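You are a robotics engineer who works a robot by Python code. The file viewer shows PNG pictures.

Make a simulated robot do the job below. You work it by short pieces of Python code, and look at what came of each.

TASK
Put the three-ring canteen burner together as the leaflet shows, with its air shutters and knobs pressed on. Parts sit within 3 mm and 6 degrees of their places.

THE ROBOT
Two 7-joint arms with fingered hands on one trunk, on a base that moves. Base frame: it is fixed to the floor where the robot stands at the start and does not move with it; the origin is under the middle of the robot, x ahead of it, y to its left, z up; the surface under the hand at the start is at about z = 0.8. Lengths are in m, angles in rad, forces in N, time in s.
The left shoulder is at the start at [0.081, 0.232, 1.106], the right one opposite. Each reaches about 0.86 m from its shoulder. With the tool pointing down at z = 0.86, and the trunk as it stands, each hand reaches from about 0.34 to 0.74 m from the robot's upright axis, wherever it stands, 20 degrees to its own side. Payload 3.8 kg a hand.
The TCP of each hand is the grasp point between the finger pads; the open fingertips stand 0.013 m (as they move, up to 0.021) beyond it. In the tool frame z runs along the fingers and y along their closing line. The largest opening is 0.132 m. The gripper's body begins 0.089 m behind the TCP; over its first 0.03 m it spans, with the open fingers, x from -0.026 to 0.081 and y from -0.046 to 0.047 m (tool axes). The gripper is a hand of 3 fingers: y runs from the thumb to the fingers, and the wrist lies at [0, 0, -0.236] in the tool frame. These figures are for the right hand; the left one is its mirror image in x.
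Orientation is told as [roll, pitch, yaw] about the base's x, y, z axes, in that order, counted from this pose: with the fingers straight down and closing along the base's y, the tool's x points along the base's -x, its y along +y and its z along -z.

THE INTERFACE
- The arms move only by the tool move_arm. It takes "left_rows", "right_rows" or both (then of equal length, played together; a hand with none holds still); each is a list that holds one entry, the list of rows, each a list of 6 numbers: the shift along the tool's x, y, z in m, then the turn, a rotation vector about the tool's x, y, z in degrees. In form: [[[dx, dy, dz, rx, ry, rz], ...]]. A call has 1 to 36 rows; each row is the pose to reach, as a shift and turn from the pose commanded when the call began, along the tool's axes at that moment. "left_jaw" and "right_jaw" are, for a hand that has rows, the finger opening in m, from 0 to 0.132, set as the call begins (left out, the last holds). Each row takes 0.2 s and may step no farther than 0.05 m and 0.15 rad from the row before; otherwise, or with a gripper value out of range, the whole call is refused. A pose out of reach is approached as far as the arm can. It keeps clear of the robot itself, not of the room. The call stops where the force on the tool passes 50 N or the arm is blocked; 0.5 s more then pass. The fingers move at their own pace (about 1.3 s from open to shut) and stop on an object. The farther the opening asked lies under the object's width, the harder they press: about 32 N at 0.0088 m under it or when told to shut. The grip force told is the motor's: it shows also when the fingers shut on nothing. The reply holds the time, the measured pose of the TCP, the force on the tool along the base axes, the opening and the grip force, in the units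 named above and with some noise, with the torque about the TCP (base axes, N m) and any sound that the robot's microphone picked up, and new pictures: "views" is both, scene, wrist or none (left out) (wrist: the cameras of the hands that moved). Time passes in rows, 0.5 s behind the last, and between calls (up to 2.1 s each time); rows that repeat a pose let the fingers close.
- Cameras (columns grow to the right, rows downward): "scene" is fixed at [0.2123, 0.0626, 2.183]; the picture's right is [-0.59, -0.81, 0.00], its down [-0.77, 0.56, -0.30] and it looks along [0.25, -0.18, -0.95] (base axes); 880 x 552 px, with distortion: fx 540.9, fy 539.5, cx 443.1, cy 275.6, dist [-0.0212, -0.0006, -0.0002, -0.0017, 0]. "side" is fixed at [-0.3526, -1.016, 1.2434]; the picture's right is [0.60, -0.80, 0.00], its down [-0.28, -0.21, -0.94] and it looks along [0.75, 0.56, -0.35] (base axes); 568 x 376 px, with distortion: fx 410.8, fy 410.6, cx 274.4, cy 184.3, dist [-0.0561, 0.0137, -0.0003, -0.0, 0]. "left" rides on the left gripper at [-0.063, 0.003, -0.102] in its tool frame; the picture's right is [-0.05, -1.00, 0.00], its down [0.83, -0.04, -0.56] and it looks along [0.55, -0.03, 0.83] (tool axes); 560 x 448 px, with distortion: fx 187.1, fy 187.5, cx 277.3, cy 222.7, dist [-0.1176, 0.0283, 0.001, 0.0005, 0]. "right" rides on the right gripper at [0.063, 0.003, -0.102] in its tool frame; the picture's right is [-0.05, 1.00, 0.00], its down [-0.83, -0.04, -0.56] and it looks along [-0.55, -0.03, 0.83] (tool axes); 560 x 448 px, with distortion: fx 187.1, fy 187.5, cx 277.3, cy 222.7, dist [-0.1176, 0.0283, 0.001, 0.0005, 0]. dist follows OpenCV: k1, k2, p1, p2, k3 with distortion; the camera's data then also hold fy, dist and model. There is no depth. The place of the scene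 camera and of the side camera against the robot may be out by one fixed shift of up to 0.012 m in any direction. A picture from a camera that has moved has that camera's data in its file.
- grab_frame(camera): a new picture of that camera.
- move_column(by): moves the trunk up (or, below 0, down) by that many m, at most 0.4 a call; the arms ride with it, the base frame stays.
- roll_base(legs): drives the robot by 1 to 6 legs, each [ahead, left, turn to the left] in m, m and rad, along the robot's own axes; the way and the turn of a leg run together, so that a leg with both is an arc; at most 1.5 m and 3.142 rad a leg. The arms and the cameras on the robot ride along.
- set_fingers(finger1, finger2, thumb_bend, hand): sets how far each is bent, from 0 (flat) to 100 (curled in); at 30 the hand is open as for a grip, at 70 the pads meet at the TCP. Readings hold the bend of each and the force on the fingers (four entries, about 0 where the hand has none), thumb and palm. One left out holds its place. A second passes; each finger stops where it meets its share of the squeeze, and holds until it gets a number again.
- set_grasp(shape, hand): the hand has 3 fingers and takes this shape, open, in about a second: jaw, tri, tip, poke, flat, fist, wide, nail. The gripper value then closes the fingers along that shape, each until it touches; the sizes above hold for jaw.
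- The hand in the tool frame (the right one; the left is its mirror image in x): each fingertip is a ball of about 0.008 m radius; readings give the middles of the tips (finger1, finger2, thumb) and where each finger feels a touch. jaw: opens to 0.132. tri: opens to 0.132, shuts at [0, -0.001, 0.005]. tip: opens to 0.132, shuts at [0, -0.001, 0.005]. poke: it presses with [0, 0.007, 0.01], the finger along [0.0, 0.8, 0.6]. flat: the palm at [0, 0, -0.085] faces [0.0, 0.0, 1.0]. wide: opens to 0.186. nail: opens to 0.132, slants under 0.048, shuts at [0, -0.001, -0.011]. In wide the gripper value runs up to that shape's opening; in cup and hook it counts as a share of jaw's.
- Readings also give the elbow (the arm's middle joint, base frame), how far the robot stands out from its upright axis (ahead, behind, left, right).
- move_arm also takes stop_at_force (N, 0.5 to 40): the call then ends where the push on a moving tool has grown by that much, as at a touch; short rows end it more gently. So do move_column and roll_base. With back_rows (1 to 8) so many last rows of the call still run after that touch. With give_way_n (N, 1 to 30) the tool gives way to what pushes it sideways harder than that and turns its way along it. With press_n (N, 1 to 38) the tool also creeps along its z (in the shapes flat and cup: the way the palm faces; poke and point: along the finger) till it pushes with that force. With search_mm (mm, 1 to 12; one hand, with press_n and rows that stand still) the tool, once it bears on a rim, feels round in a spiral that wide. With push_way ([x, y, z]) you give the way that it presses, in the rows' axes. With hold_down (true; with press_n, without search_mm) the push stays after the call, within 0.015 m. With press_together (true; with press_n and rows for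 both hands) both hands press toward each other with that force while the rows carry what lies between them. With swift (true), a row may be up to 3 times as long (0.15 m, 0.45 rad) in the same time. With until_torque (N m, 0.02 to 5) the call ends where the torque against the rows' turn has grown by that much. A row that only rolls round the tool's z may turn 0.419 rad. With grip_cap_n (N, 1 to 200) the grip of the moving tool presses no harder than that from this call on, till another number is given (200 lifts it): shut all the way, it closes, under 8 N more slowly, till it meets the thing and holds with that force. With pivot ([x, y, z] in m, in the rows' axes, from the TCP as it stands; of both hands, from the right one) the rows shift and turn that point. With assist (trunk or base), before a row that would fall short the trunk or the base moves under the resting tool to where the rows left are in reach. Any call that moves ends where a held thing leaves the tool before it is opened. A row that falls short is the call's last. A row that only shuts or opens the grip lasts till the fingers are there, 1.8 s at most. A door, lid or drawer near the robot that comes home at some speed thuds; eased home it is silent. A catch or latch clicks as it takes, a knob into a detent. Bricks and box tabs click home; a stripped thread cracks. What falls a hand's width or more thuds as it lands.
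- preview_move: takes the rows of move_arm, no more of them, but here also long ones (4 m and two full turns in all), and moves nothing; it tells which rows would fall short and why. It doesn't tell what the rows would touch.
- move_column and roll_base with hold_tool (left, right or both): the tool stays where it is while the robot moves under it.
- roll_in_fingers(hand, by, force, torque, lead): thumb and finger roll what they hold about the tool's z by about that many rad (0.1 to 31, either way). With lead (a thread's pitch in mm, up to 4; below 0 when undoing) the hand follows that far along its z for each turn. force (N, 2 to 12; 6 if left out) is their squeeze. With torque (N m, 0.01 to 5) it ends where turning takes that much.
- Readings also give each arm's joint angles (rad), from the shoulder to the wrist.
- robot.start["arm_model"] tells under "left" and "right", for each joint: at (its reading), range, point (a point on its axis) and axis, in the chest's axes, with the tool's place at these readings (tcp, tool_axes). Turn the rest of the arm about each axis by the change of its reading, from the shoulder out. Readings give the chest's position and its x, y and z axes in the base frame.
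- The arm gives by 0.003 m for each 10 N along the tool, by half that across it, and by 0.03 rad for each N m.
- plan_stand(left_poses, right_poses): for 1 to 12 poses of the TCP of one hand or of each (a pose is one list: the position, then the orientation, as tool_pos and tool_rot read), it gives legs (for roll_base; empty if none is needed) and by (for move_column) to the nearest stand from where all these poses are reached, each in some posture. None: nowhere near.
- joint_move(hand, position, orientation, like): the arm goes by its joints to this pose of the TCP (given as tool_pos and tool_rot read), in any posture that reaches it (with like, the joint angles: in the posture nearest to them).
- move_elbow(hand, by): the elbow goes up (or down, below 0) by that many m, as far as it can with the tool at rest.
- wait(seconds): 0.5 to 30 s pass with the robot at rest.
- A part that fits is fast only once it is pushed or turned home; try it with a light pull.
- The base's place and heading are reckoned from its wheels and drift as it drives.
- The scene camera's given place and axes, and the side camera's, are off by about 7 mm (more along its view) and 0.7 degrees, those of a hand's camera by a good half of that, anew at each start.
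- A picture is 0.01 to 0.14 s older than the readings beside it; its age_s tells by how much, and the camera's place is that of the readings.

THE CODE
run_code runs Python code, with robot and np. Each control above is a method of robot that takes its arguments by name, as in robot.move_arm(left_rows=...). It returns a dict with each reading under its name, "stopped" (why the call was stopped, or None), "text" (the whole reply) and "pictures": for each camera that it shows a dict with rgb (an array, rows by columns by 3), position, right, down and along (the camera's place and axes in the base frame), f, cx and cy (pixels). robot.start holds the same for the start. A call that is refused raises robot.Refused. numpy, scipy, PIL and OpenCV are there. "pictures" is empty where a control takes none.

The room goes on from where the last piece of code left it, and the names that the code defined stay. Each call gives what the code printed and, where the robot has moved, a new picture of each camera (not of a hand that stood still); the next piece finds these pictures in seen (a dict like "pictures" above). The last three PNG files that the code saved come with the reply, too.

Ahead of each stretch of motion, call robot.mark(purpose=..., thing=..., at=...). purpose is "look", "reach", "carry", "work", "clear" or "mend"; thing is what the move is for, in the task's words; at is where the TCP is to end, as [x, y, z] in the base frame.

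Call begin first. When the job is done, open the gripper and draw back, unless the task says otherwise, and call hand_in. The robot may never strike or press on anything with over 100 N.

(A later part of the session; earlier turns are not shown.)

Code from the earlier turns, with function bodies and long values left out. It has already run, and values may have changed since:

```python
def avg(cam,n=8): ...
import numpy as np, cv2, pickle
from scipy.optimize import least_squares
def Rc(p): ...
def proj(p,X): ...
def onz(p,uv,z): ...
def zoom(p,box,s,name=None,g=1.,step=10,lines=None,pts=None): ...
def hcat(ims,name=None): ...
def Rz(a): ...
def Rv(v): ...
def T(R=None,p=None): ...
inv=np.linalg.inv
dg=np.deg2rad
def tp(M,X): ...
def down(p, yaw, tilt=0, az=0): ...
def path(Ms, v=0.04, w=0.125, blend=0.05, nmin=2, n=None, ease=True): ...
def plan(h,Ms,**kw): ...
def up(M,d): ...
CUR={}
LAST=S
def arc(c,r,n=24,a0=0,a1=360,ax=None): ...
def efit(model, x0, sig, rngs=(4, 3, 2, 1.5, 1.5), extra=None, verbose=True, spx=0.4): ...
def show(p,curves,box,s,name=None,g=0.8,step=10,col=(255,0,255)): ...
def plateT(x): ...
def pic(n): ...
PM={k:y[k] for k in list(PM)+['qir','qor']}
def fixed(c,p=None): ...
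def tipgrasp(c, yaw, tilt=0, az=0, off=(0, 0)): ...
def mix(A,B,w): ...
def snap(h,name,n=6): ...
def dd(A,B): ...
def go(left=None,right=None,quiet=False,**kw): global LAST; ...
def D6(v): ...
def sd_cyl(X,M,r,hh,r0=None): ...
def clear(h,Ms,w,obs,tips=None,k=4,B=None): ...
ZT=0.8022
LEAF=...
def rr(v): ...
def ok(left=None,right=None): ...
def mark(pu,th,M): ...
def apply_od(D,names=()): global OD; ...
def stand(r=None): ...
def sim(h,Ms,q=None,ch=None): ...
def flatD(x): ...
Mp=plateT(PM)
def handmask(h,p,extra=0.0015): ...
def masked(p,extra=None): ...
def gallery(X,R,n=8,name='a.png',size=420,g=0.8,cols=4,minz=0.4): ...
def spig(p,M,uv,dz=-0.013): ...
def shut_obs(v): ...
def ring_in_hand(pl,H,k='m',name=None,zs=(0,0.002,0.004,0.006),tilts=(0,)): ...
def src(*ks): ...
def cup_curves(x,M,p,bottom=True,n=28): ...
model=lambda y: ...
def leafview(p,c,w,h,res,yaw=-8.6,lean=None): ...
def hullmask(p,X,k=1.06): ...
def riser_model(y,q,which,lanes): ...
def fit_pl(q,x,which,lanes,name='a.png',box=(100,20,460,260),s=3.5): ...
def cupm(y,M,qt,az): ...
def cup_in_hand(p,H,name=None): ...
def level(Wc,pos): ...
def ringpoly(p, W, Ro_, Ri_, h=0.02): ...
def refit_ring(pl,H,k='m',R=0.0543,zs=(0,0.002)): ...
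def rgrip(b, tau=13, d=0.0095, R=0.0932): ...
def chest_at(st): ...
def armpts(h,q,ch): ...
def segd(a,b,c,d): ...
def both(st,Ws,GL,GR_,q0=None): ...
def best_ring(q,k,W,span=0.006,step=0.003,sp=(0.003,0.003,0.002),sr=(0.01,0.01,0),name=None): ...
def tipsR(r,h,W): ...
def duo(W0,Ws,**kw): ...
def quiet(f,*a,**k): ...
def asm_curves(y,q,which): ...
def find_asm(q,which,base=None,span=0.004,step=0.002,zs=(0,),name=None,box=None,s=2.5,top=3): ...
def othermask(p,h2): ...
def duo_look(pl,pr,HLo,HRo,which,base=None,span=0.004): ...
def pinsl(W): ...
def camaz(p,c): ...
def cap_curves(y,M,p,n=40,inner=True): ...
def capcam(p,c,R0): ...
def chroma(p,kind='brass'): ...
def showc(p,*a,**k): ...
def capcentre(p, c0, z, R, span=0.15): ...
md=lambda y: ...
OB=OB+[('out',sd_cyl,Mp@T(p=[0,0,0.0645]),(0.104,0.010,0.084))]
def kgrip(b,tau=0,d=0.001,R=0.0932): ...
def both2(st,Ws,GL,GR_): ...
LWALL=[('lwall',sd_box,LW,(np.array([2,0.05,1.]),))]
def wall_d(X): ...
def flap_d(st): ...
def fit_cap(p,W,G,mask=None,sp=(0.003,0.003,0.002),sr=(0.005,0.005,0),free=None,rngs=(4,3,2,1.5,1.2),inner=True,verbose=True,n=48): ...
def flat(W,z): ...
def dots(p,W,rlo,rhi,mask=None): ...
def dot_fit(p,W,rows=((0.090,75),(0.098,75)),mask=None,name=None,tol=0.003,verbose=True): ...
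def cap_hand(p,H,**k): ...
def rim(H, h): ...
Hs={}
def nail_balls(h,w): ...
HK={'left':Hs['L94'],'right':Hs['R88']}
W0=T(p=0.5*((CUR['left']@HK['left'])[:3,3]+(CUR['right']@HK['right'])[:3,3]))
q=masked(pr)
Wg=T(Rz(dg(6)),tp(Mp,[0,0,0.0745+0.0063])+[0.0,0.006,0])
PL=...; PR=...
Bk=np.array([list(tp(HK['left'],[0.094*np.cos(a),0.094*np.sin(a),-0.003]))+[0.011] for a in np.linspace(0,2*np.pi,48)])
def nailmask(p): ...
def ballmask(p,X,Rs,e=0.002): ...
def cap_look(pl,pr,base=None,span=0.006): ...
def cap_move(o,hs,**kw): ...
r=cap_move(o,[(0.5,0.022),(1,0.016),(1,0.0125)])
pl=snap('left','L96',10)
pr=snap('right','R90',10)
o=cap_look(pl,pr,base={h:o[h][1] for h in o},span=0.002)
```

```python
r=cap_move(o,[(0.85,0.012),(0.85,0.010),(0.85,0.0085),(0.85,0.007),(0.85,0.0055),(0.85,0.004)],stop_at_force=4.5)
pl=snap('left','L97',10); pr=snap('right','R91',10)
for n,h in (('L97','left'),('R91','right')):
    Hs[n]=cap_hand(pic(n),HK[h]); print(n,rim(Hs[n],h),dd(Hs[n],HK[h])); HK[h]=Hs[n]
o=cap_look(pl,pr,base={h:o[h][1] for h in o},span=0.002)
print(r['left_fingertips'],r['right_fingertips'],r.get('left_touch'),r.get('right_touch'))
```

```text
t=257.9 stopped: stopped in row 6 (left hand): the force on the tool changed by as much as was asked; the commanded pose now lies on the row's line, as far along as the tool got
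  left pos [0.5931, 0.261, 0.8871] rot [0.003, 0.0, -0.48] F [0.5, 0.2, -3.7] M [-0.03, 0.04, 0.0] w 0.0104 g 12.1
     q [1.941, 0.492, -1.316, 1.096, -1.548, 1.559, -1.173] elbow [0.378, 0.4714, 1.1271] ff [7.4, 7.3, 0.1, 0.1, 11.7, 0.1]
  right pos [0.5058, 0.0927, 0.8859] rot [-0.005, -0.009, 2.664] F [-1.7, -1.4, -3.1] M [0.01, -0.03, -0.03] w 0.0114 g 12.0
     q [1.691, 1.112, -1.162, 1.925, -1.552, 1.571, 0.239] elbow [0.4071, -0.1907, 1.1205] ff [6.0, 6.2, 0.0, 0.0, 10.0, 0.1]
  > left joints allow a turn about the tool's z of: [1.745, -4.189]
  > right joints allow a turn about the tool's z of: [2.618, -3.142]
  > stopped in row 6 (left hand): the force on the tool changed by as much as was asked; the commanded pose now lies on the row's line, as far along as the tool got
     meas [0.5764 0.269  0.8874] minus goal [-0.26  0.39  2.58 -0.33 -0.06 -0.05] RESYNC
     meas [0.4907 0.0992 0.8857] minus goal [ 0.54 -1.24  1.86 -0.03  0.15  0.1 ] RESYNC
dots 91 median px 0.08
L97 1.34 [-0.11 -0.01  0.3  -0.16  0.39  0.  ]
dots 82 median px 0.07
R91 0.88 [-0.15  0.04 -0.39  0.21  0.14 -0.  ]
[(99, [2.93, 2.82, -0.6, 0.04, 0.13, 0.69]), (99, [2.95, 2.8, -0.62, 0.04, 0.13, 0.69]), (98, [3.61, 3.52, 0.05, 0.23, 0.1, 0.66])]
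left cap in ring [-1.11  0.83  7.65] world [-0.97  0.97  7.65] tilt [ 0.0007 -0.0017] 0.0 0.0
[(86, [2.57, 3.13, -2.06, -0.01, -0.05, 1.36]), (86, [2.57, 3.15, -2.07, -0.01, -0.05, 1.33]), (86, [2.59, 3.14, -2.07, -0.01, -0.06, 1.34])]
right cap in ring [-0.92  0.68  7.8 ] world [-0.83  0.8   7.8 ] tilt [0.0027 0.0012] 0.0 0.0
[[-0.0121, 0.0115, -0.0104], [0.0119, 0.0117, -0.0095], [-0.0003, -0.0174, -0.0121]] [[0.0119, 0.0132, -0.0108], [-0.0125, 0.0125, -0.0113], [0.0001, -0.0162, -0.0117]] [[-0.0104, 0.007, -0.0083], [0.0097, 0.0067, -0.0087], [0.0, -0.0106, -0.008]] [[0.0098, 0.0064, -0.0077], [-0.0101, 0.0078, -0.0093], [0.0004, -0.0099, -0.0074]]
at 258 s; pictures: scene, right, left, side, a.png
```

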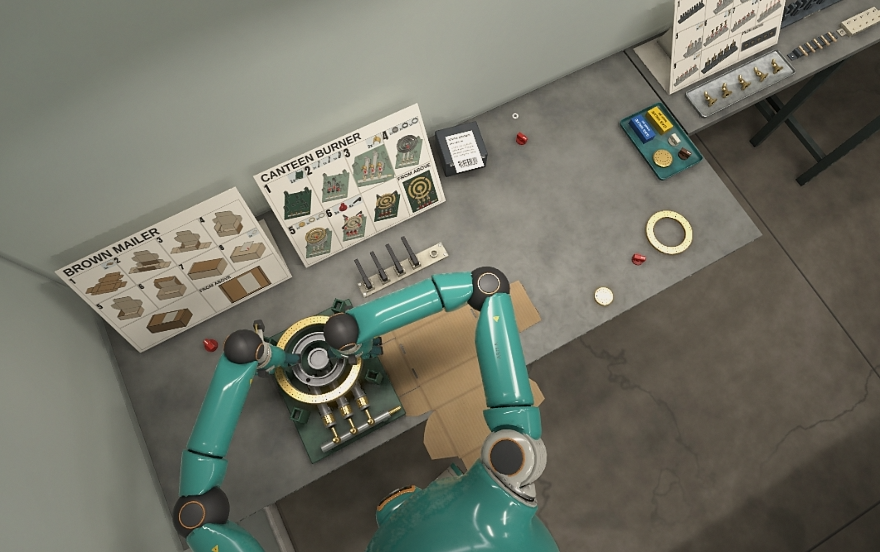

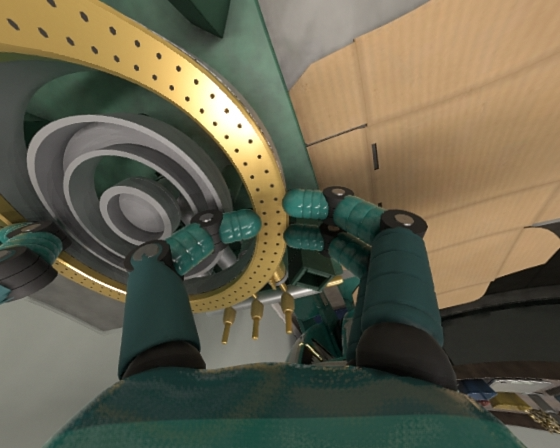

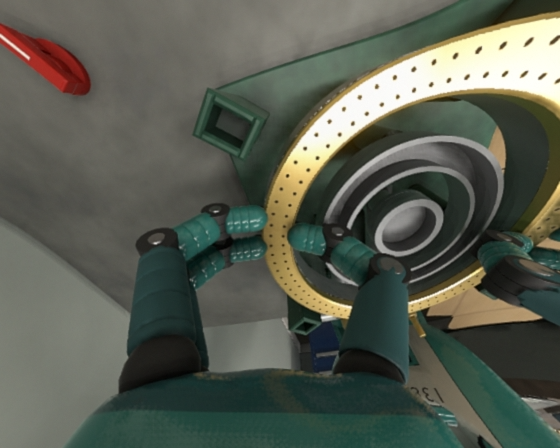

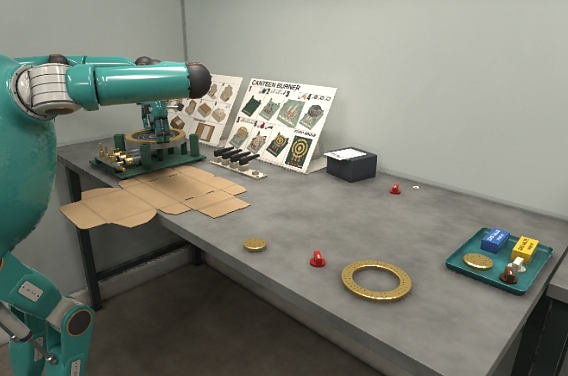

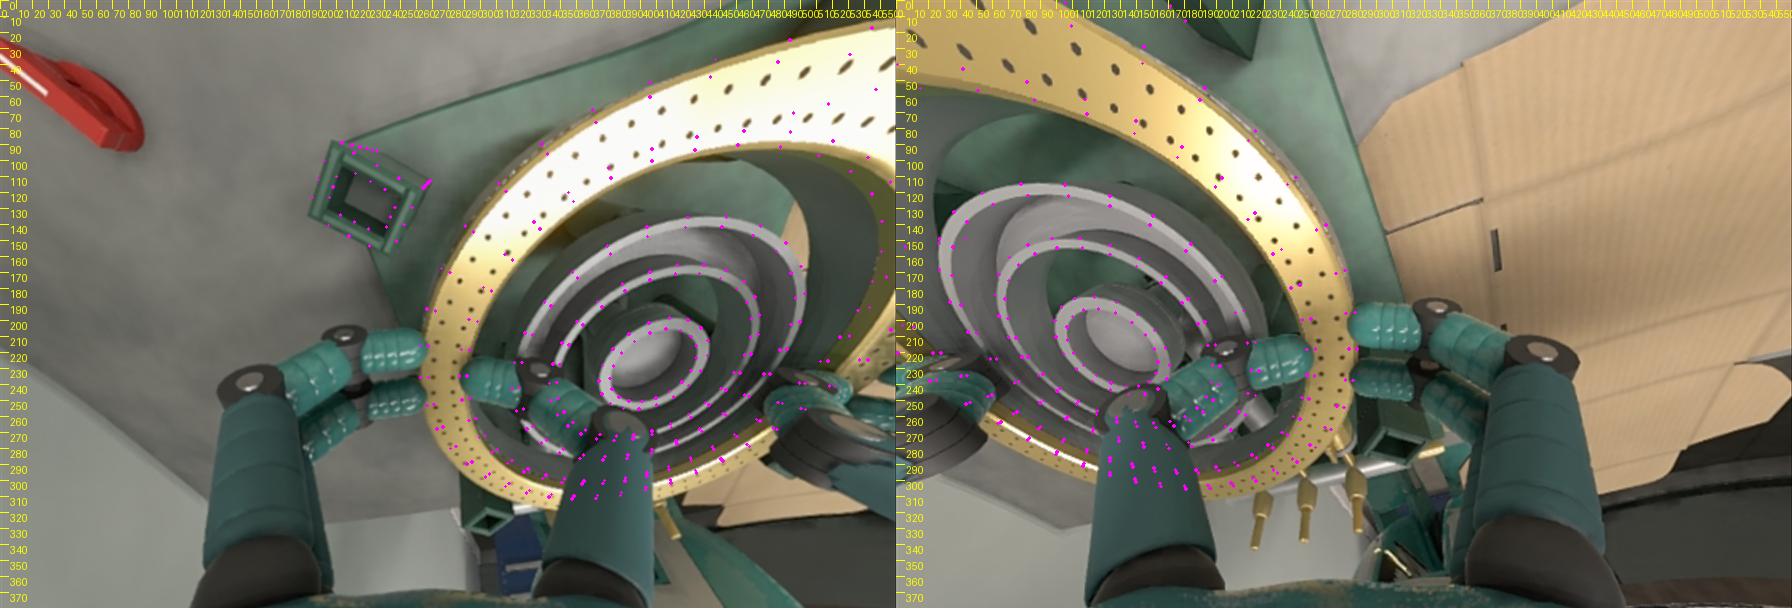

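```python
mark('clear','outer brass cap',up(CUR['left'],0.05))
WKn={h:CUR[h]@HK[h] for h in HK}
r=go(left=[up(CUR['left'],0.0005)]*2,right=[up(CUR['right'],0.0005)]*2,left_jaw=0.027,right_jaw=0.027,grip_cap_n=200)
pl=snap('left','L98',10); pr=snap('right','R92',10)
for n,h in (('L98','left'),('R92','right')):
    Hs[n]=cap_hand(pic(n),inv(CUR[h])@up(WKn[h],-0.0012)); HK[h]=Hs[n]
o=cap_look(pl,pr,base={h:o[h][1] for h in o},span=0.002)
print(r['left_fingertips'],r['right_fingertips'],r.get('left_touch'),r.get('right_touch'))
```

```text
t=259.2 stopped: None
  left pos [0.5934, 0.2622, 0.8882] rot [0.005, -0.002, -0.48] F [0.8, 0.3, 0.2] M [0.01, 0.02, -0.03] w 0.0247 g 0.2
     q [1.943, 0.492, -1.316, 1.096, -1.548, 1.56, -1.171] elbow [0.378, 0.4714, 1.1271] ff [0.0, 0.0, 0.1, 0.1, 0.0, 0.1]
  right pos [0.5056, 0.0932, 0.8867] rot [-0.005, -0.009, 2.664] F [-1.2, -0.3, 0.0] M [0.0, -0.01, 0.01] w 0.0266 g 0.0
     q [1.691, 1.107, -1.164, 1.92, -1.553, 1.573, 0.239] elbow [0.4065, -0.193, 1.1207] ff [0.0, 0.1, 0.0, 0.0, 0.0, 0.0]
  > left joints allow a turn about the tool's z of: [1.745, -4.189]
  > right joints allow a turn about the tool's z of: [2.618, -3.142]
     meas [0.5759 0.2686 0.8886] minus goal [-0.52 -0.36  0.77  0.01 -0.06 -0.02] 
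     meas [0.4906 0.1    0.8864] minus goal [-0.14  0.74  0.18  0.03  0.05  0.04] 
dots 93 median px 0.07
dots 84 median px 0.05
[(95, [2.85, 2.69, -0.76, -0.1, 0.2, 0.66]), (94, [2.86, 2.73, -0.73, -0.1, 0.19, 0.66]), (90, [3.78, 3.58, 0.06, 0.11, 0.02, 1.28])]
left cap in ring [-0.89  1.31  7.15] world [-0.68  1.43  7.15] tilt [-0.0004 -0.0017] 0.0 0.0
[(80, [2.03, 2.1, -1.14, -0.05, -0.11, 1.6]), (80, [2.01, 2.15, -1.17, -0.04, -0.11, 1.53]), (80, [2.03, 2.17, -1.18, -0.03, -0.12, 1.49])]
right cap in ring [-0.75  1.33  7.21] world [-0.59  1.42  7.21] tilt [ 0.0014 -0.0001] 0.0 0.0
[[-0.0118, 0.021, -0.0097], [0.012, 0.0203, -0.0099], [-0.0001, -0.0226, -0.012]] [[0.0118, 0.0221, -0.0105], [-0.0124, 0.0226, -0.0113], [-0.0001, -0.0226, -0.0126]] None None
at 259 s; pictures: scene, right, left, side, a.png
```

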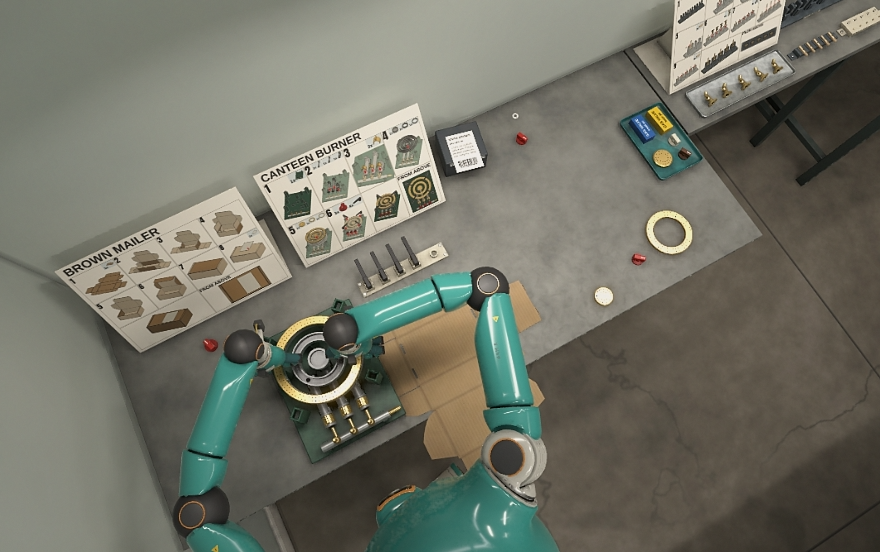

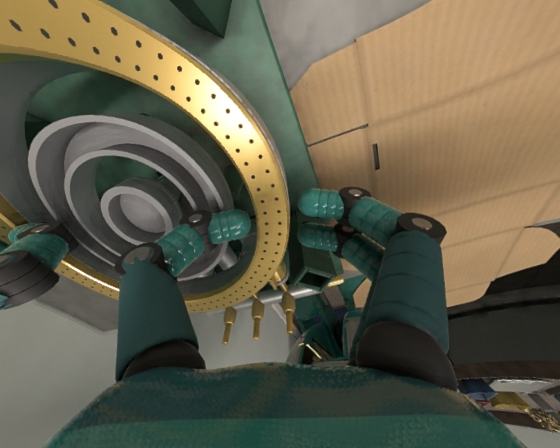

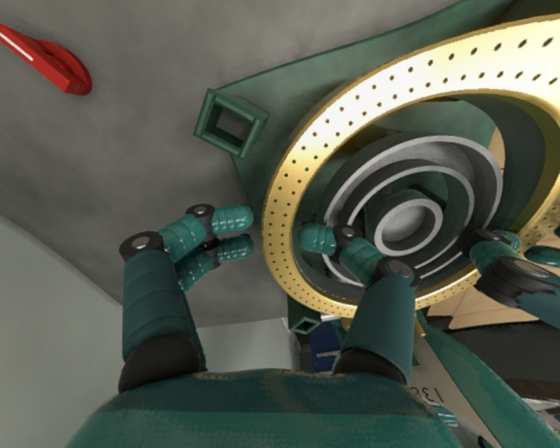

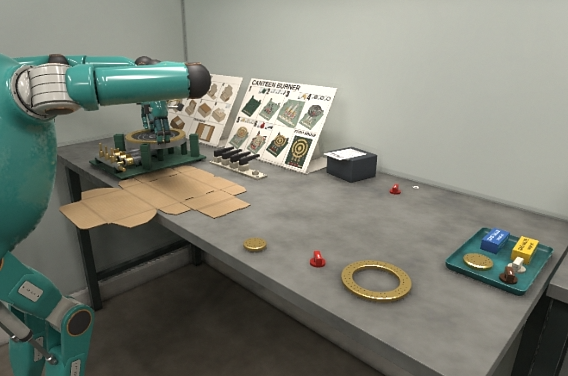

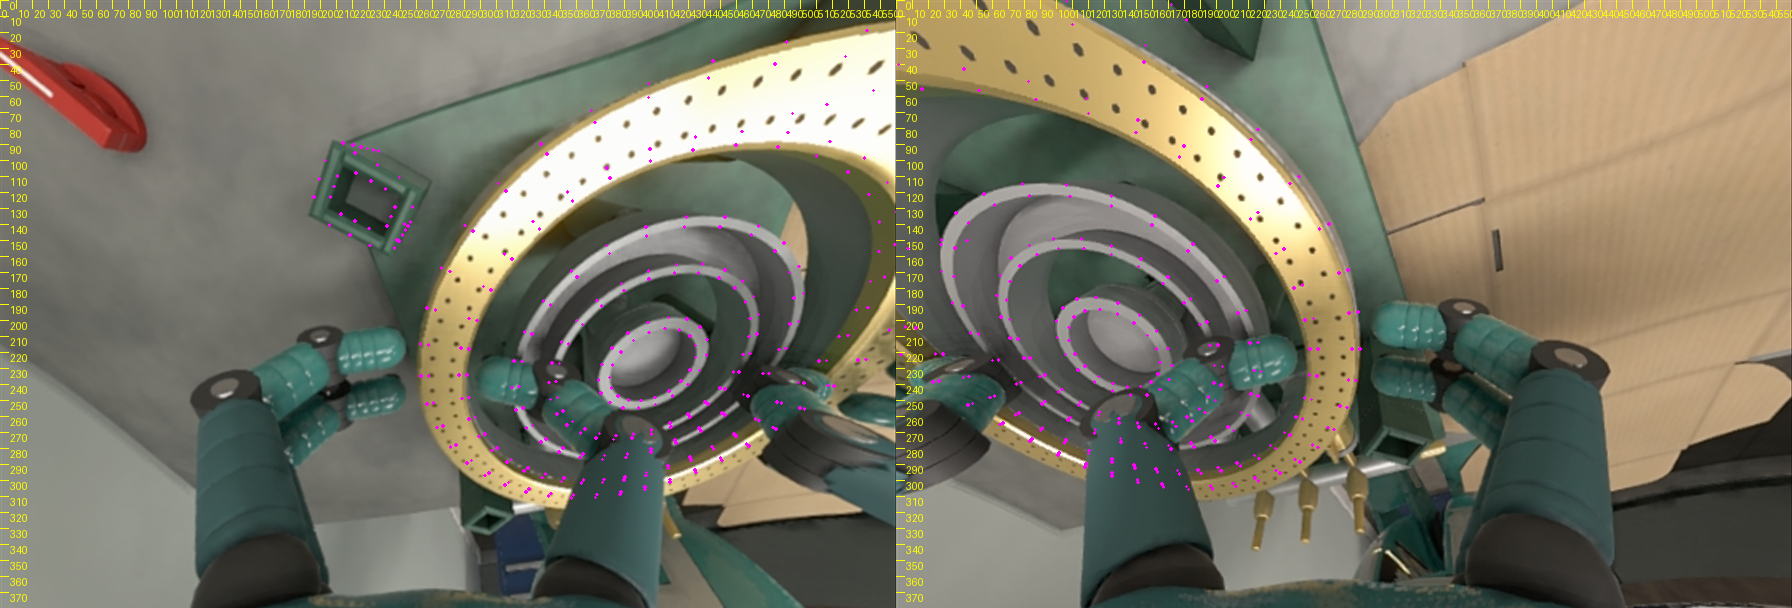

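```python
ym=dict(PM); ym.update(px=PM['px']+0.0026,py=PM['py']+0.0030,pa=PM['pa']+dg(0.75),prx=0,pry=0)
apply_od(flatD(ym),['L95','L96','L97','L98','R89','R90','R91','R92']); print(stand())
OB=OB+[('ocap',sd_cyl,Mp@T(p=[0,0,0.078]),(0.104,0.0037,0.084))]
ps=fixed('scene',avg('scene',24)); sd=fixed('side',avg('side',24))
c0=[0.248,-0.503,ZT+0.0095]; A=capcam(chroma(ps),c0,(0.025,0.0)); B_=capcam(chroma(sd),c0,(0.025,0.0))
md=lambda y:sum([cap_curves(y,T(p=[y['x'],y['y'],y['z']]),q,32,False) for q in (A,B_)],[])
y=efit(md,dict(Ro=0.025,Ri=0.0,t=0.006,x=c0[0],y=c0[1],z=c0[2]),dict(Ro=0.002,t=0.002,x=0.004,y=0.004,z=0.002),rngs=(3,2,1.5,1.2)); CC=dict(y)
hcat([show(sd,[c for _,q,c,_ in md(y) if q is B_],(235,230,275,260),12),show(ps,[c for _,q,c,_ in md(y) if q is A],(588,280,620,312),12),zoom(ps,(622,245,654,277),12),zoom(ps,(505,122,537,154),12),zoom(ps,(194,330,226,362),12)],'a.png')
gallery(np.array([0.735,0.39,ZT+0.012]),0.03,8,'b.png'); gallery(np.array([0.743,-0.624,ZT+0.012]),0.03,4,'c.png')
for ps_ in (0,30,60,90):
    g=tipgrasp([y['x'],y['y'],ZT+0.009],ps_); print(ps_,sim('right',path([CUR['right'],up(CUR['right'],0.07),up(g,0.1),g])))
```

```text
OD [-19.54   5.7    0.     0.     0.    -0.22]
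[-0.004   0.1927  7.7429]
Ro=0.0243(0.0004) t=0.0066(0.0009) x=0.2481(0.0005) y=-0.5020(0.0004) z=0.8094(0.0006)
  n 66 median px 0.14 in 0.7px 0.92
0 (array([ 1.46,  2.27, -2.07,  1.49, -0.86,  0.85,  0.87]), np.float64(0.0), array([ 0.08, -0.33,  1.23]))
30 (array([ 1.48,  2.27, -2.08,  1.49, -0.88,  0.86,  0.35]), np.float64(0.0), array([ 0.08, -0.33,  1.23]))
60 (array([ 1.51,  2.28, -2.1 ,  1.49, -0.9 ,  0.87, -0.16]), np.float64(0.0), array([ 0.08, -0.33,  1.23]))
90 (array([ 1.54,  2.28, -2.11,  1.49, -0.92,  0.88, -0.68]), np.float64(0.0), array([ 0.07, -0.33,  1.23]))
at 259 s; pictures: b.png, c.png
```

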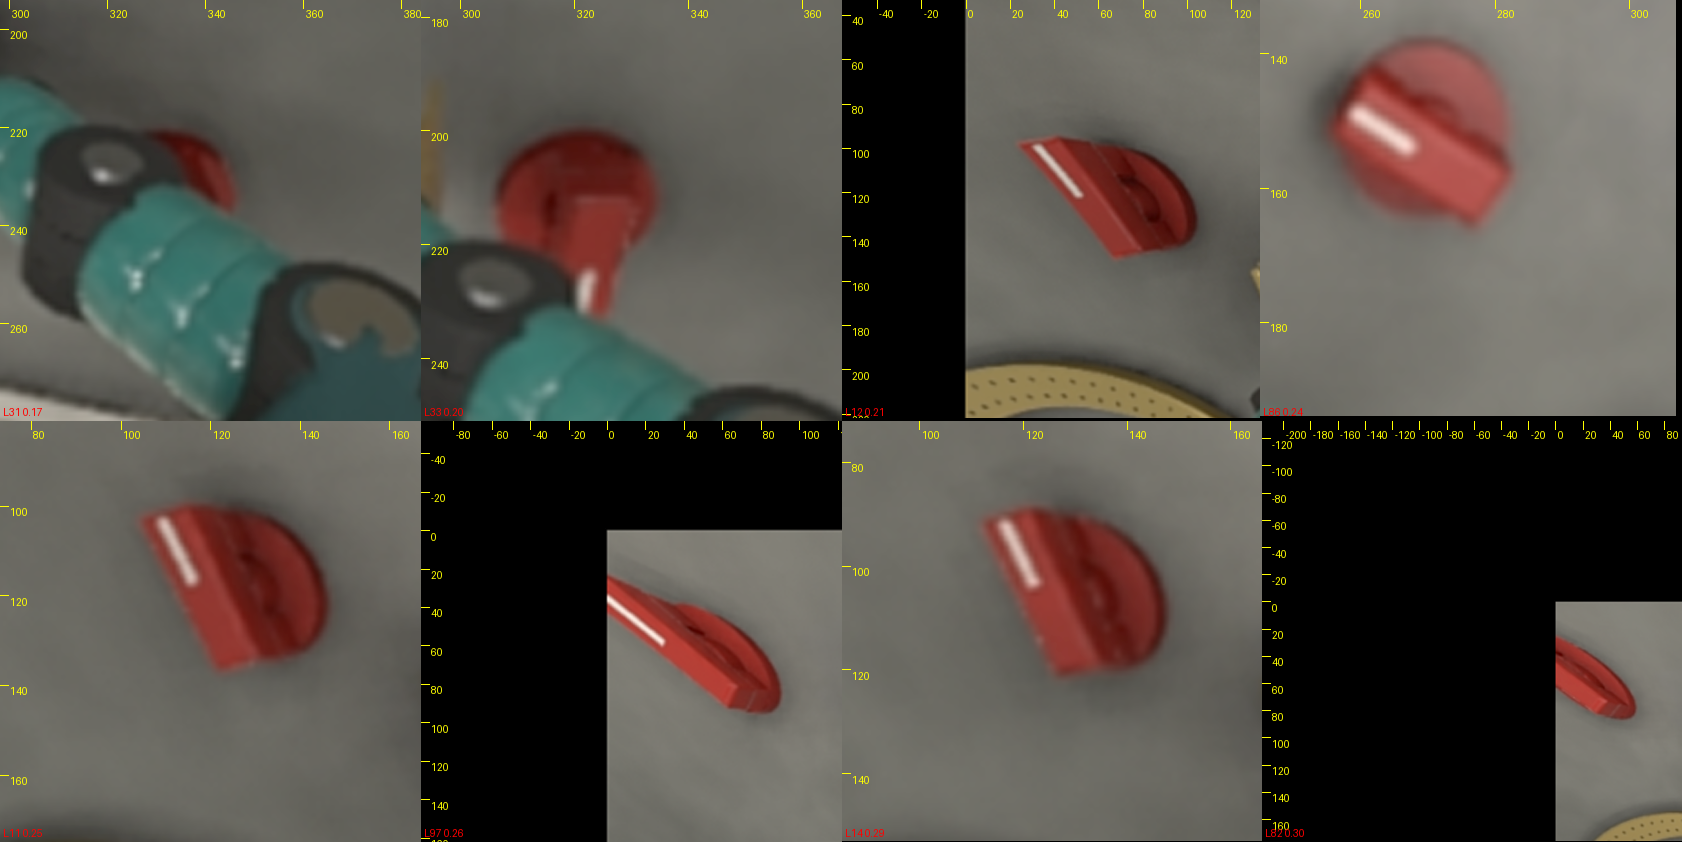

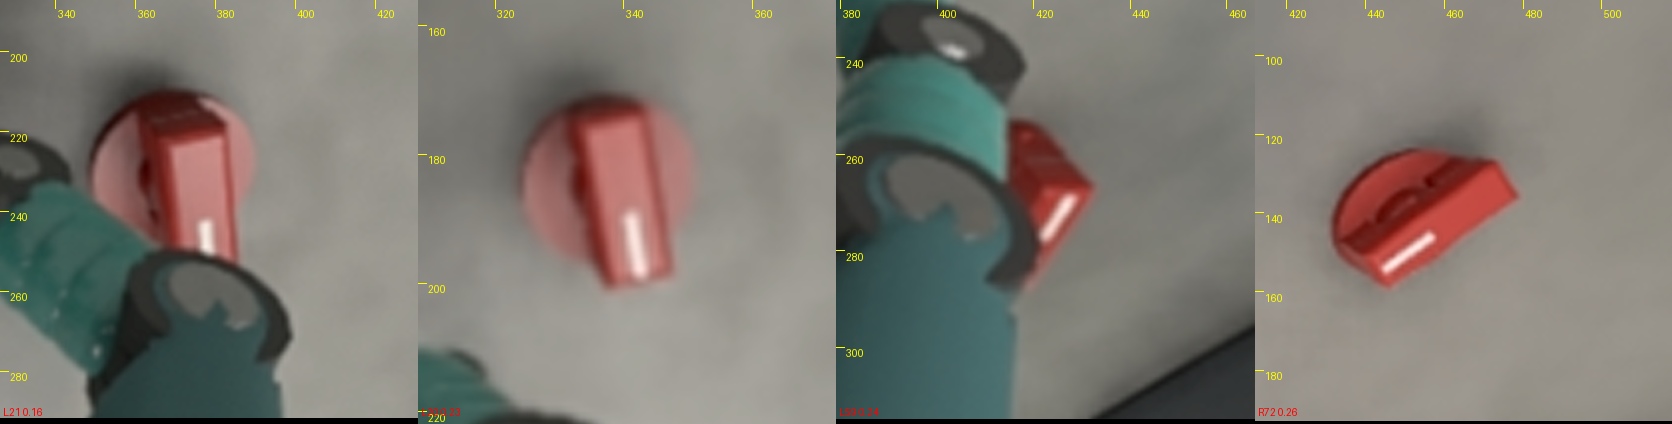

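```python
WCC=T(p=[CC['x'],CC['y'],ZT+0.0085])
g=down([CC['x'],CC['y'],0.865],55)
R0_=CUR['right'].copy(); L0=CUR['left'].copy()
PR=plan('right',[up(R0_,0.05),down([0.44,-0.15,0.945],115),down([0.29,-0.46,0.93],62),g],v=0.046,w=0.14,blend=0.04)
LP=down([0.615,0.375,0.95],25)
PL=plan('left',[up(L0,0.05),LP],v=0.03,w=0.12,blend=0.025)
print(len(PR),len(PL),clear('right',PR[:],0,OB,B=nail_balls('right',0.027)),clear('left',PL,0,OB+LWALL+LEAF,B=nail_balls('left',0.027)))
print(both2(stand(),[np.eye(4)],LP,CUR['right']))
PL=PL+[PL[-1]]*(len(PR)-len(PL)); ok(PL,PR)
mark('reach','centre brass cap',down([CC['x'],CC['y'],0.80],55))
r=go(left=PL,right=PR)
pr=snap('right','R93',12); pl=snap('left','L99',12)
CGk=dict(Ro=0.025,Ri=0.0,t=0.0063)
c=capcentre(pr,WCC[:2,3],ZT+0.008,(0.025,-1),span=0.06); print(c)
W,y,im=fit_cap(pr,T(p=[c[0],c[1],ZT+0.009]),CGk,nailmask(pr),sp=(0.003,0.003,0.001),free=dict(Ro=0.002),inner=False); im.save('a.png'); print(W[:3,3])
```

```text
18 12 [('ocap', 6.4), ('mid', 11.2), ('out', 12.1), ('q3', 22.6)] [('ocap', 4.1), ('mid', 8.5), ('out', 9.5), ('cup', 24.7)]
['err 0 0 arms 0.31 elb 0.93 1.92 wall 0.109']
every row is in reach
t=263.3 stopped: None
  left pos [0.6336, 0.3706, 0.9497] rot [0.005, 0.002, 0.439] F [-0.5, -0.3, 0.3] M [-0.01, 0.0, -0.01] w 0.0247 g 0.0
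     q [2.0, 0.637, -1.295, 0.922, -1.496, 1.66, -0.548] elbow [0.373, 0.5121, 1.1582] ff [0.1, 0.1, 0.0, 0.1, 0.0, 0.0]
  right pos [0.2689, -0.5049, 0.8647] rot [0.0, -0.001, 0.964] F [0.6, 0.4, 0.0] M [-0.01, 0.05, 0.02] w 0.0265 g 0.0
     q [1.449, 2.365, -1.929, 1.517, -0.929, 0.995, -0.052] elbow [0.0787, -0.3262, 1.2476] ff [0.1, 0.0, 0.1, 0.1, 0.0, 0.0]
  > left joints allow a turn about the tool's z of: [2.443, -3.491]
  > right joints allow a turn about the tool's z of: [4.189, -2.967]
     meas [0.615  0.3742 0.9493] minus goal [ 0.01 -0.76 -0.69  0.23  0.13 -0.08] 
     meas [ 0.2473 -0.4998  0.8643] minus goal [-0.82  2.24 -0.71 -0.   -0.06 -0.02] 
[ 0.2161 -0.501   0.8102]
Ro=0.0256(0.0013) k0=0.0009(0.0014) k1=-0.0010(0.0008) k2=-0.0000(0.0010) k3=-0.0000(0.0050) k4=-0.0000(0.0050)
  n 5 median px 0.07 in 0.7px 0.8
[ 0.217  -0.502   0.8112]
at 263 s; pictures: scene, right, left, side, a.png
```

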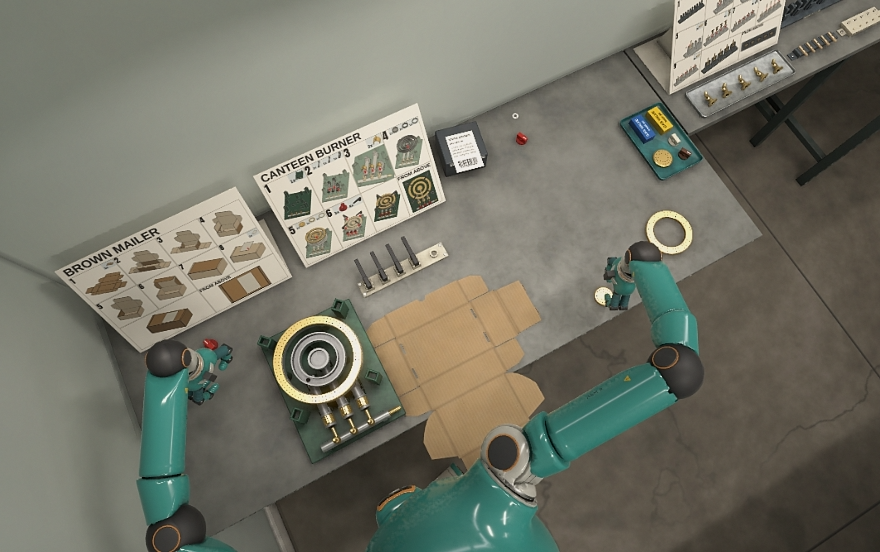

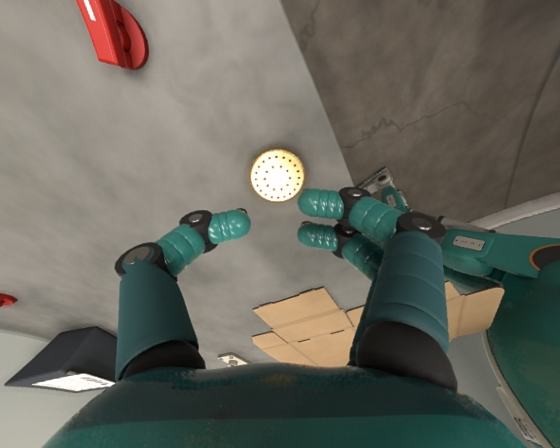

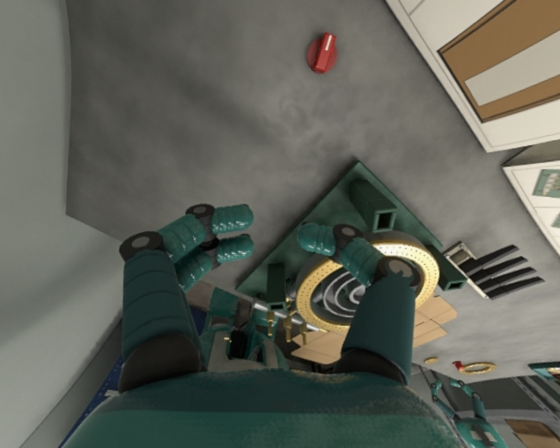

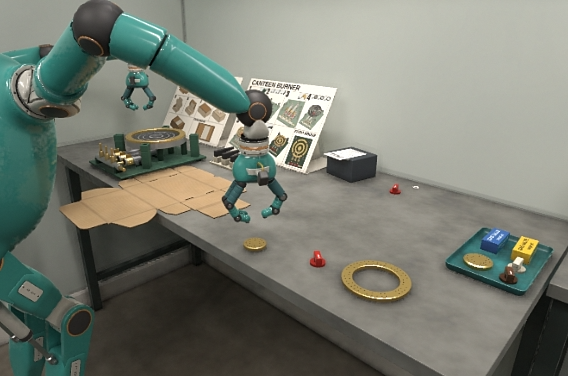

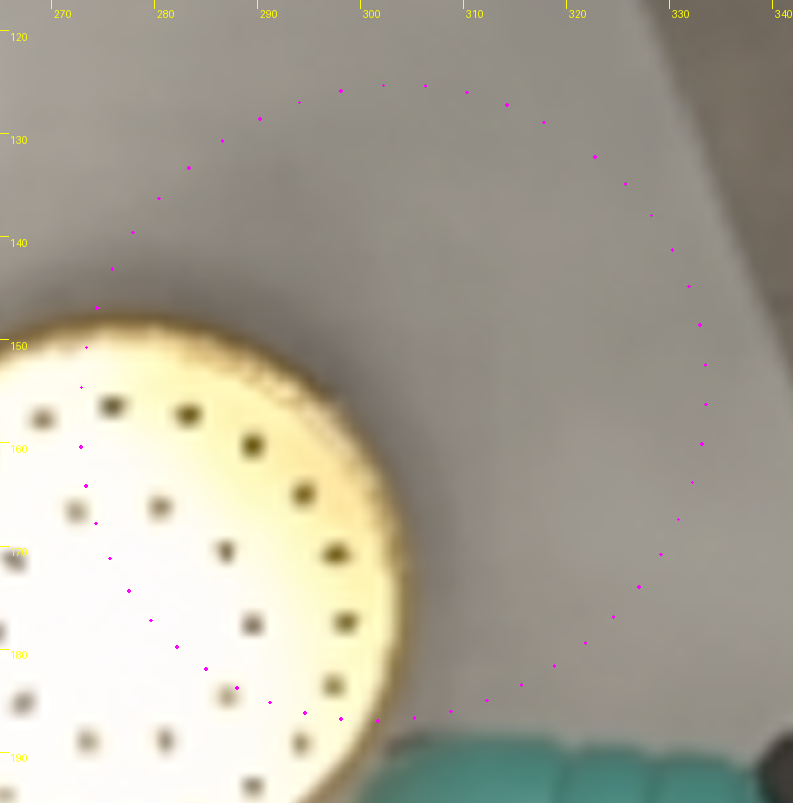

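```python
c=onz(pr,(277,175.5),ZT+0.009); print(c)
W,y,im=fit_cap(pr,T(p=c),CGk,nailmask(pr),sp=(0.003,0.003,0.001),free=dict(Ro=0.002),inner=False); print(W[:3,3])
D=dots(pr,W,0.004,0.0225,nailmask(pr)); print(D[:,2:].round(4)[np.argsort(D[:,2])].T)
hcat([im,zoom(pr,(60,0,170,80),7,g=0.8)],'a.png'); WCC=W
```

```text
[ 0.2435 -0.504   0.8112]
Ro=0.0241(0.0002) k0=0.0002(0.0003) k1=0.0011(0.0004) k2=0.0000(0.0010) k3=-0.0003(0.0050) k4=-0.0001(0.0050)
  n 39 median px 0.2 in 0.7px 0.9
[ 0.2437 -0.5029  0.8112]
[[   0.0096    0.0097    0.01      0.0105    0.0109    0.0114    0.0118    0.0121    0.0123    0.0123    0.0175    0.0176    0.0177    0.0177    0.0181    0.0181    0.0184    0.0188    0.0193
     0.0196    0.0197    0.0199    0.0201    0.0202    0.0203    0.0203    0.0204]
 [-142.9349  176.8645 -101.7857  136.8392  -64.1742  100.6336  -29.5762   67.2228   34.0851    3.0191 -143.4974 -162.6288 -123.3288  177.9169  158.9905 -104.9907  -86.1176  -67.5683  -49.7239
    86.205   -32.299    69.0748  -15.0531   52.2364   35.5225   18.5135    1.6341]]
at 263 s; pictures: a.png
```

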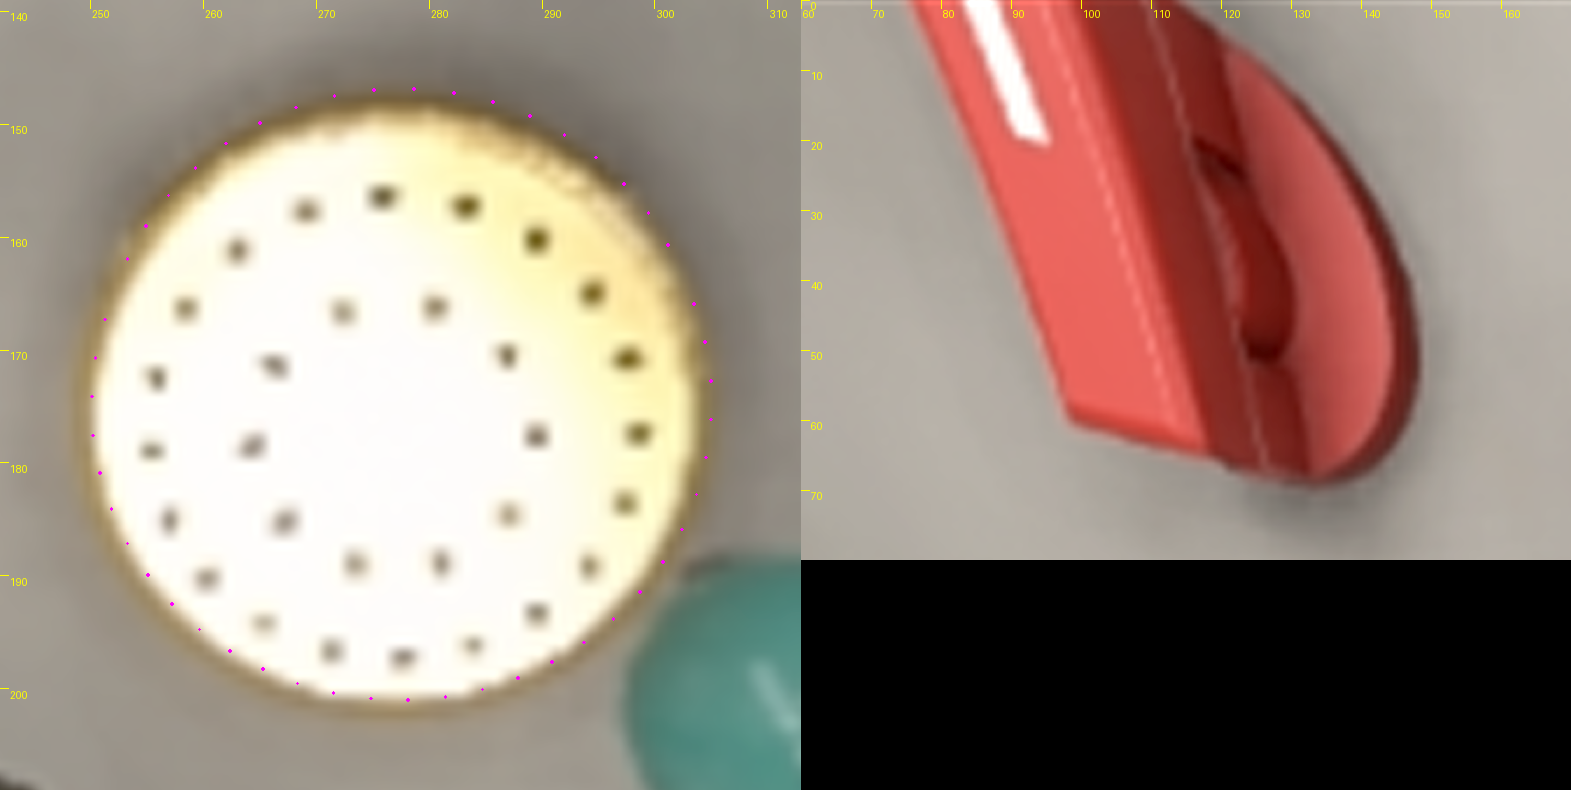

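```python
RC=((0.011,10),(0.019,20))
def dot_fit(p,W,rows=((0.090,75),(0.098,75)),mask=None,sr=1.,verbose=True,sz=1.):
    mask=masked(p)['mask'] if mask is None else mask; W0=W.copy()
    for it in range(3):
        D=dots(p,W,rows[0][0]-0.004,rows[-1][0]+0.0035,mask)
        k=np.argmin(np.abs(D[:,2:3]-np.array([r_[0] for r_ in rows])[None]),1); Rr=np.array([r_[0] for r_ in rows])[k]; N=np.array([r_[1] for r_ in rows])[k]
        ph=np.zeros(len(rows)); idx=np.zeros(len(D))
        for j in range(len(rows)):
            m=k==j
            if m.any():
                ph[j]=np.angle(np.exp(1j*dg(D[m,3])*rows[j][1]).sum())/rows[j][1]; idx[m]=np.round((dg(D[m,3])-ph[j])*rows[j][1]/2/np.pi)
        def f(v):
            a=idx*2*np.pi/N+(ph+v[5:])[k]; X=np.c_[Rr*np.cos(a),Rr*np.sin(a),0*a]; M=W@D6(np.r_[v[:5],0])
            return np.r_[(proj(p,tp(M,X))-D[:,:2]).ravel(),v[5:]*0.1,0.15*(M[:3,2]-W0[:3,2])/sr,0.15*(M[2,3]-W0[2,3])/sz]
        s=least_squares(f,np.zeros(5+len(rows)),loss='soft_l1',f_scale=0.3); W=W@D6(np.r_[s.x[:5],0])
    e=f(np.r_[np.zeros(5),s.x[5:]])
    if verbose: print('dots',len(D),'median px',np.median(np.abs(e[:2*len(D)])).round(2))
    return W
WCC=dot_fit(pr,T(p=c),RC,nailmask(pr),sr=0.003); print(WCC[:3,3])
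g=down([0,0,0],55); g[:3,3]=[WCC[0,3],WCC[1,3],0.828]-g[:3,:3]@[0,0.001,0]
P=plan('right',[g],v=0.012,n=4)
r=go(right=P,right_jaw=0.047)
pr=snap('right','R94',12); print(r['right_fingertips'],r['right_bend'])
WCC=dot_fit(pr,WCC,RC,nailmask(pr),sr=0.003); print(WCC[:3,3]); tipsR(r,'right',WCC)
zoom(pr,(190,150,370,290),5,'a.png',g=0.8)
```

```text
dots 27 median px 0.06
[ 0.245  -0.5022  0.8112]
t=264.5 stopped: None
  right pos [0.2663, -0.5069, 0.8268] rot [0.0, 0.001, 0.964] F [0.0, 0.3, -0.3] M [-0.03, -0.02, -0.02] w 0.0479 g 0.2
     q [1.463, 2.302, -2.042, 1.504, -0.887, 0.887, -0.082] elbow [0.0925, -0.3334, 1.2384] ff [0.1, 0.1, 0.1, 0.0, 0.1, 0.0]
  > right joints allow a turn about the tool's z of: [4.189, -2.967]
     meas [ 0.244  -0.501   0.8267] minus goal [-1.83  1.74 -1.34 -0.04  0.02 -0.01] 
[[0.0119, 0.0313, -0.0104], [-0.0116, 0.0312, -0.01], [0.0008, -0.033, -0.0115]] [59.0, 59.0, 42.0]
dots 30 median px 0.06
[ 0.2456 -0.5019  0.8113]
right R [33.1 32.5 33.7] z [27.1 26.8 28.2]
at 265 s; pictures: scene, right, side, a.png
```

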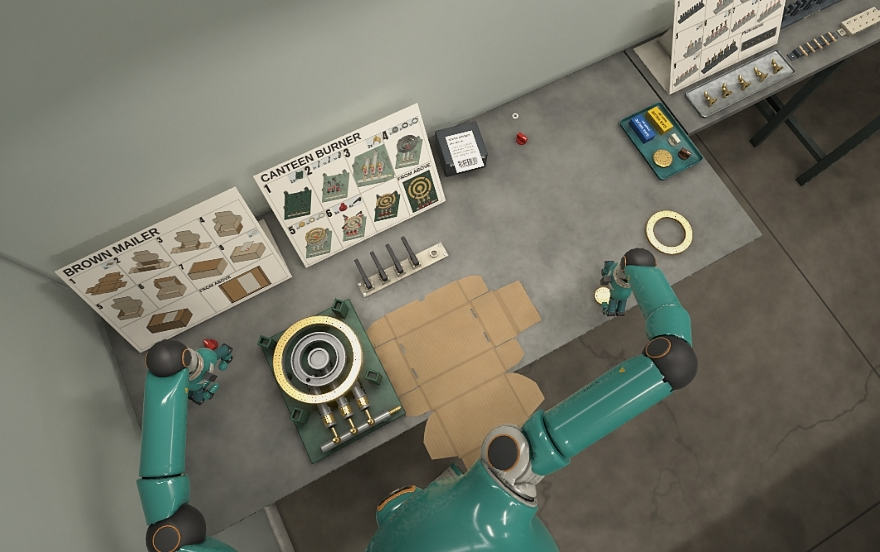

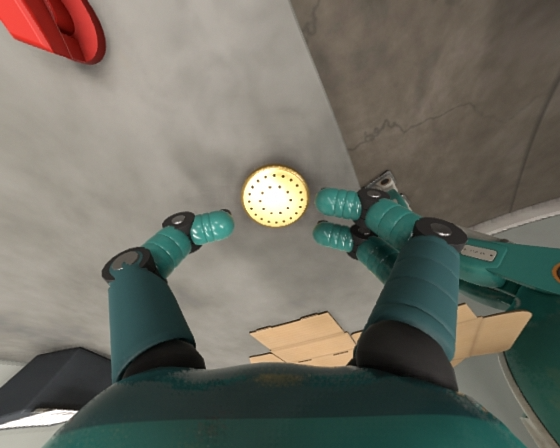

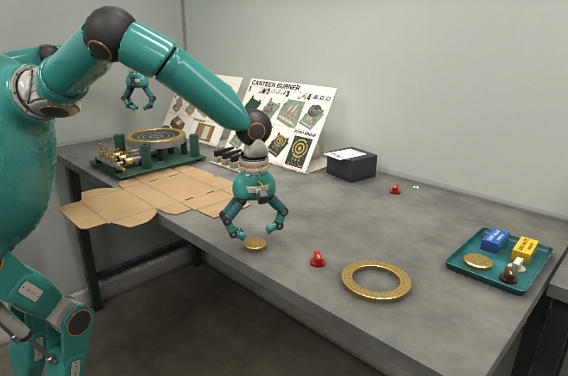

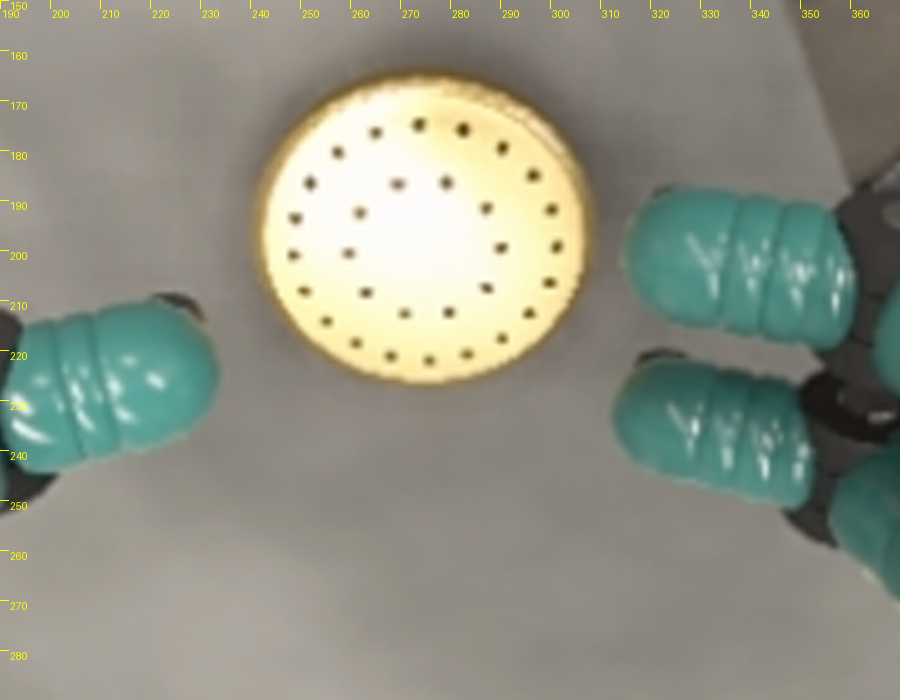

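```python
g=down([0,0,0],55); g[:3,3]=[WCC[0,3],WCC[1,3],0.8]-g[:3,:3]@[0,0.0005,0]
P=[up(g,d) for d in (0.02,0.012,0.007,0.004,0.002,0.0005,-0.001,-0.002,-0.003,-0.004)]
r=go(right=P,stop_at_force=3.5)
pr=snap('right','R95',12); print(r['right_fingertips'],r.get('right_touch'))
WCC=dot_fit(pr,WCC,RC,nailmask(pr),sr=0.003); print(WCC[:3,3]); tipsR(r,'right',WCC)
zoom(pr,(190,150,370,290),5,'a.png',g=0.8)
```

```text
t=267.6 stopped: stopped in row 10 (right hand): the force on the tool changed by as much as was asked; the commanded pose now lies on the row's line, as far along as the tool got
  right pos [0.2674, -0.5053, 0.7982] rot [0.001, 0.001, 0.964] F [0.1, 0.0, 0.4] M [0.05, 0.0, -0.01] w 0.0482 g 0.0
     q [1.52, 2.244, -2.162, 1.482, -0.864, 0.812, -0.096] elbow [0.1051, -0.3409, 1.222] ff [0.3, 0.8, 0.0, 0.0, 0.2, 0.0]
  > right joints allow a turn about the tool's z of: [3.316, -2.967]
  > stopped in row 10 (right hand): the force on the tool changed by as much as was asked; the commanded pose now lies on the row's line, as far along as the tool got
     meas [ 0.2457 -0.4993  0.7977] minus goal [-0.32  2.91  1.68  0.01  0.03  0.01] RESYNC
[[0.0119, 0.0313, -0.0104], [-0.0115, 0.0313, -0.0115], [0.0008, -0.033, -0.0115]] [[0.0126, 0.0269, -0.0015], [-0.0114, 0.0268, -0.0024], None]
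dots 31 median px 0.07
[ 0.2449 -0.4991  0.8107]
right R [32.7 32.8 33.8] z [-2.6 -1.5 -1.4]
at 268 s; pictures: scene, right, side, a.png
```

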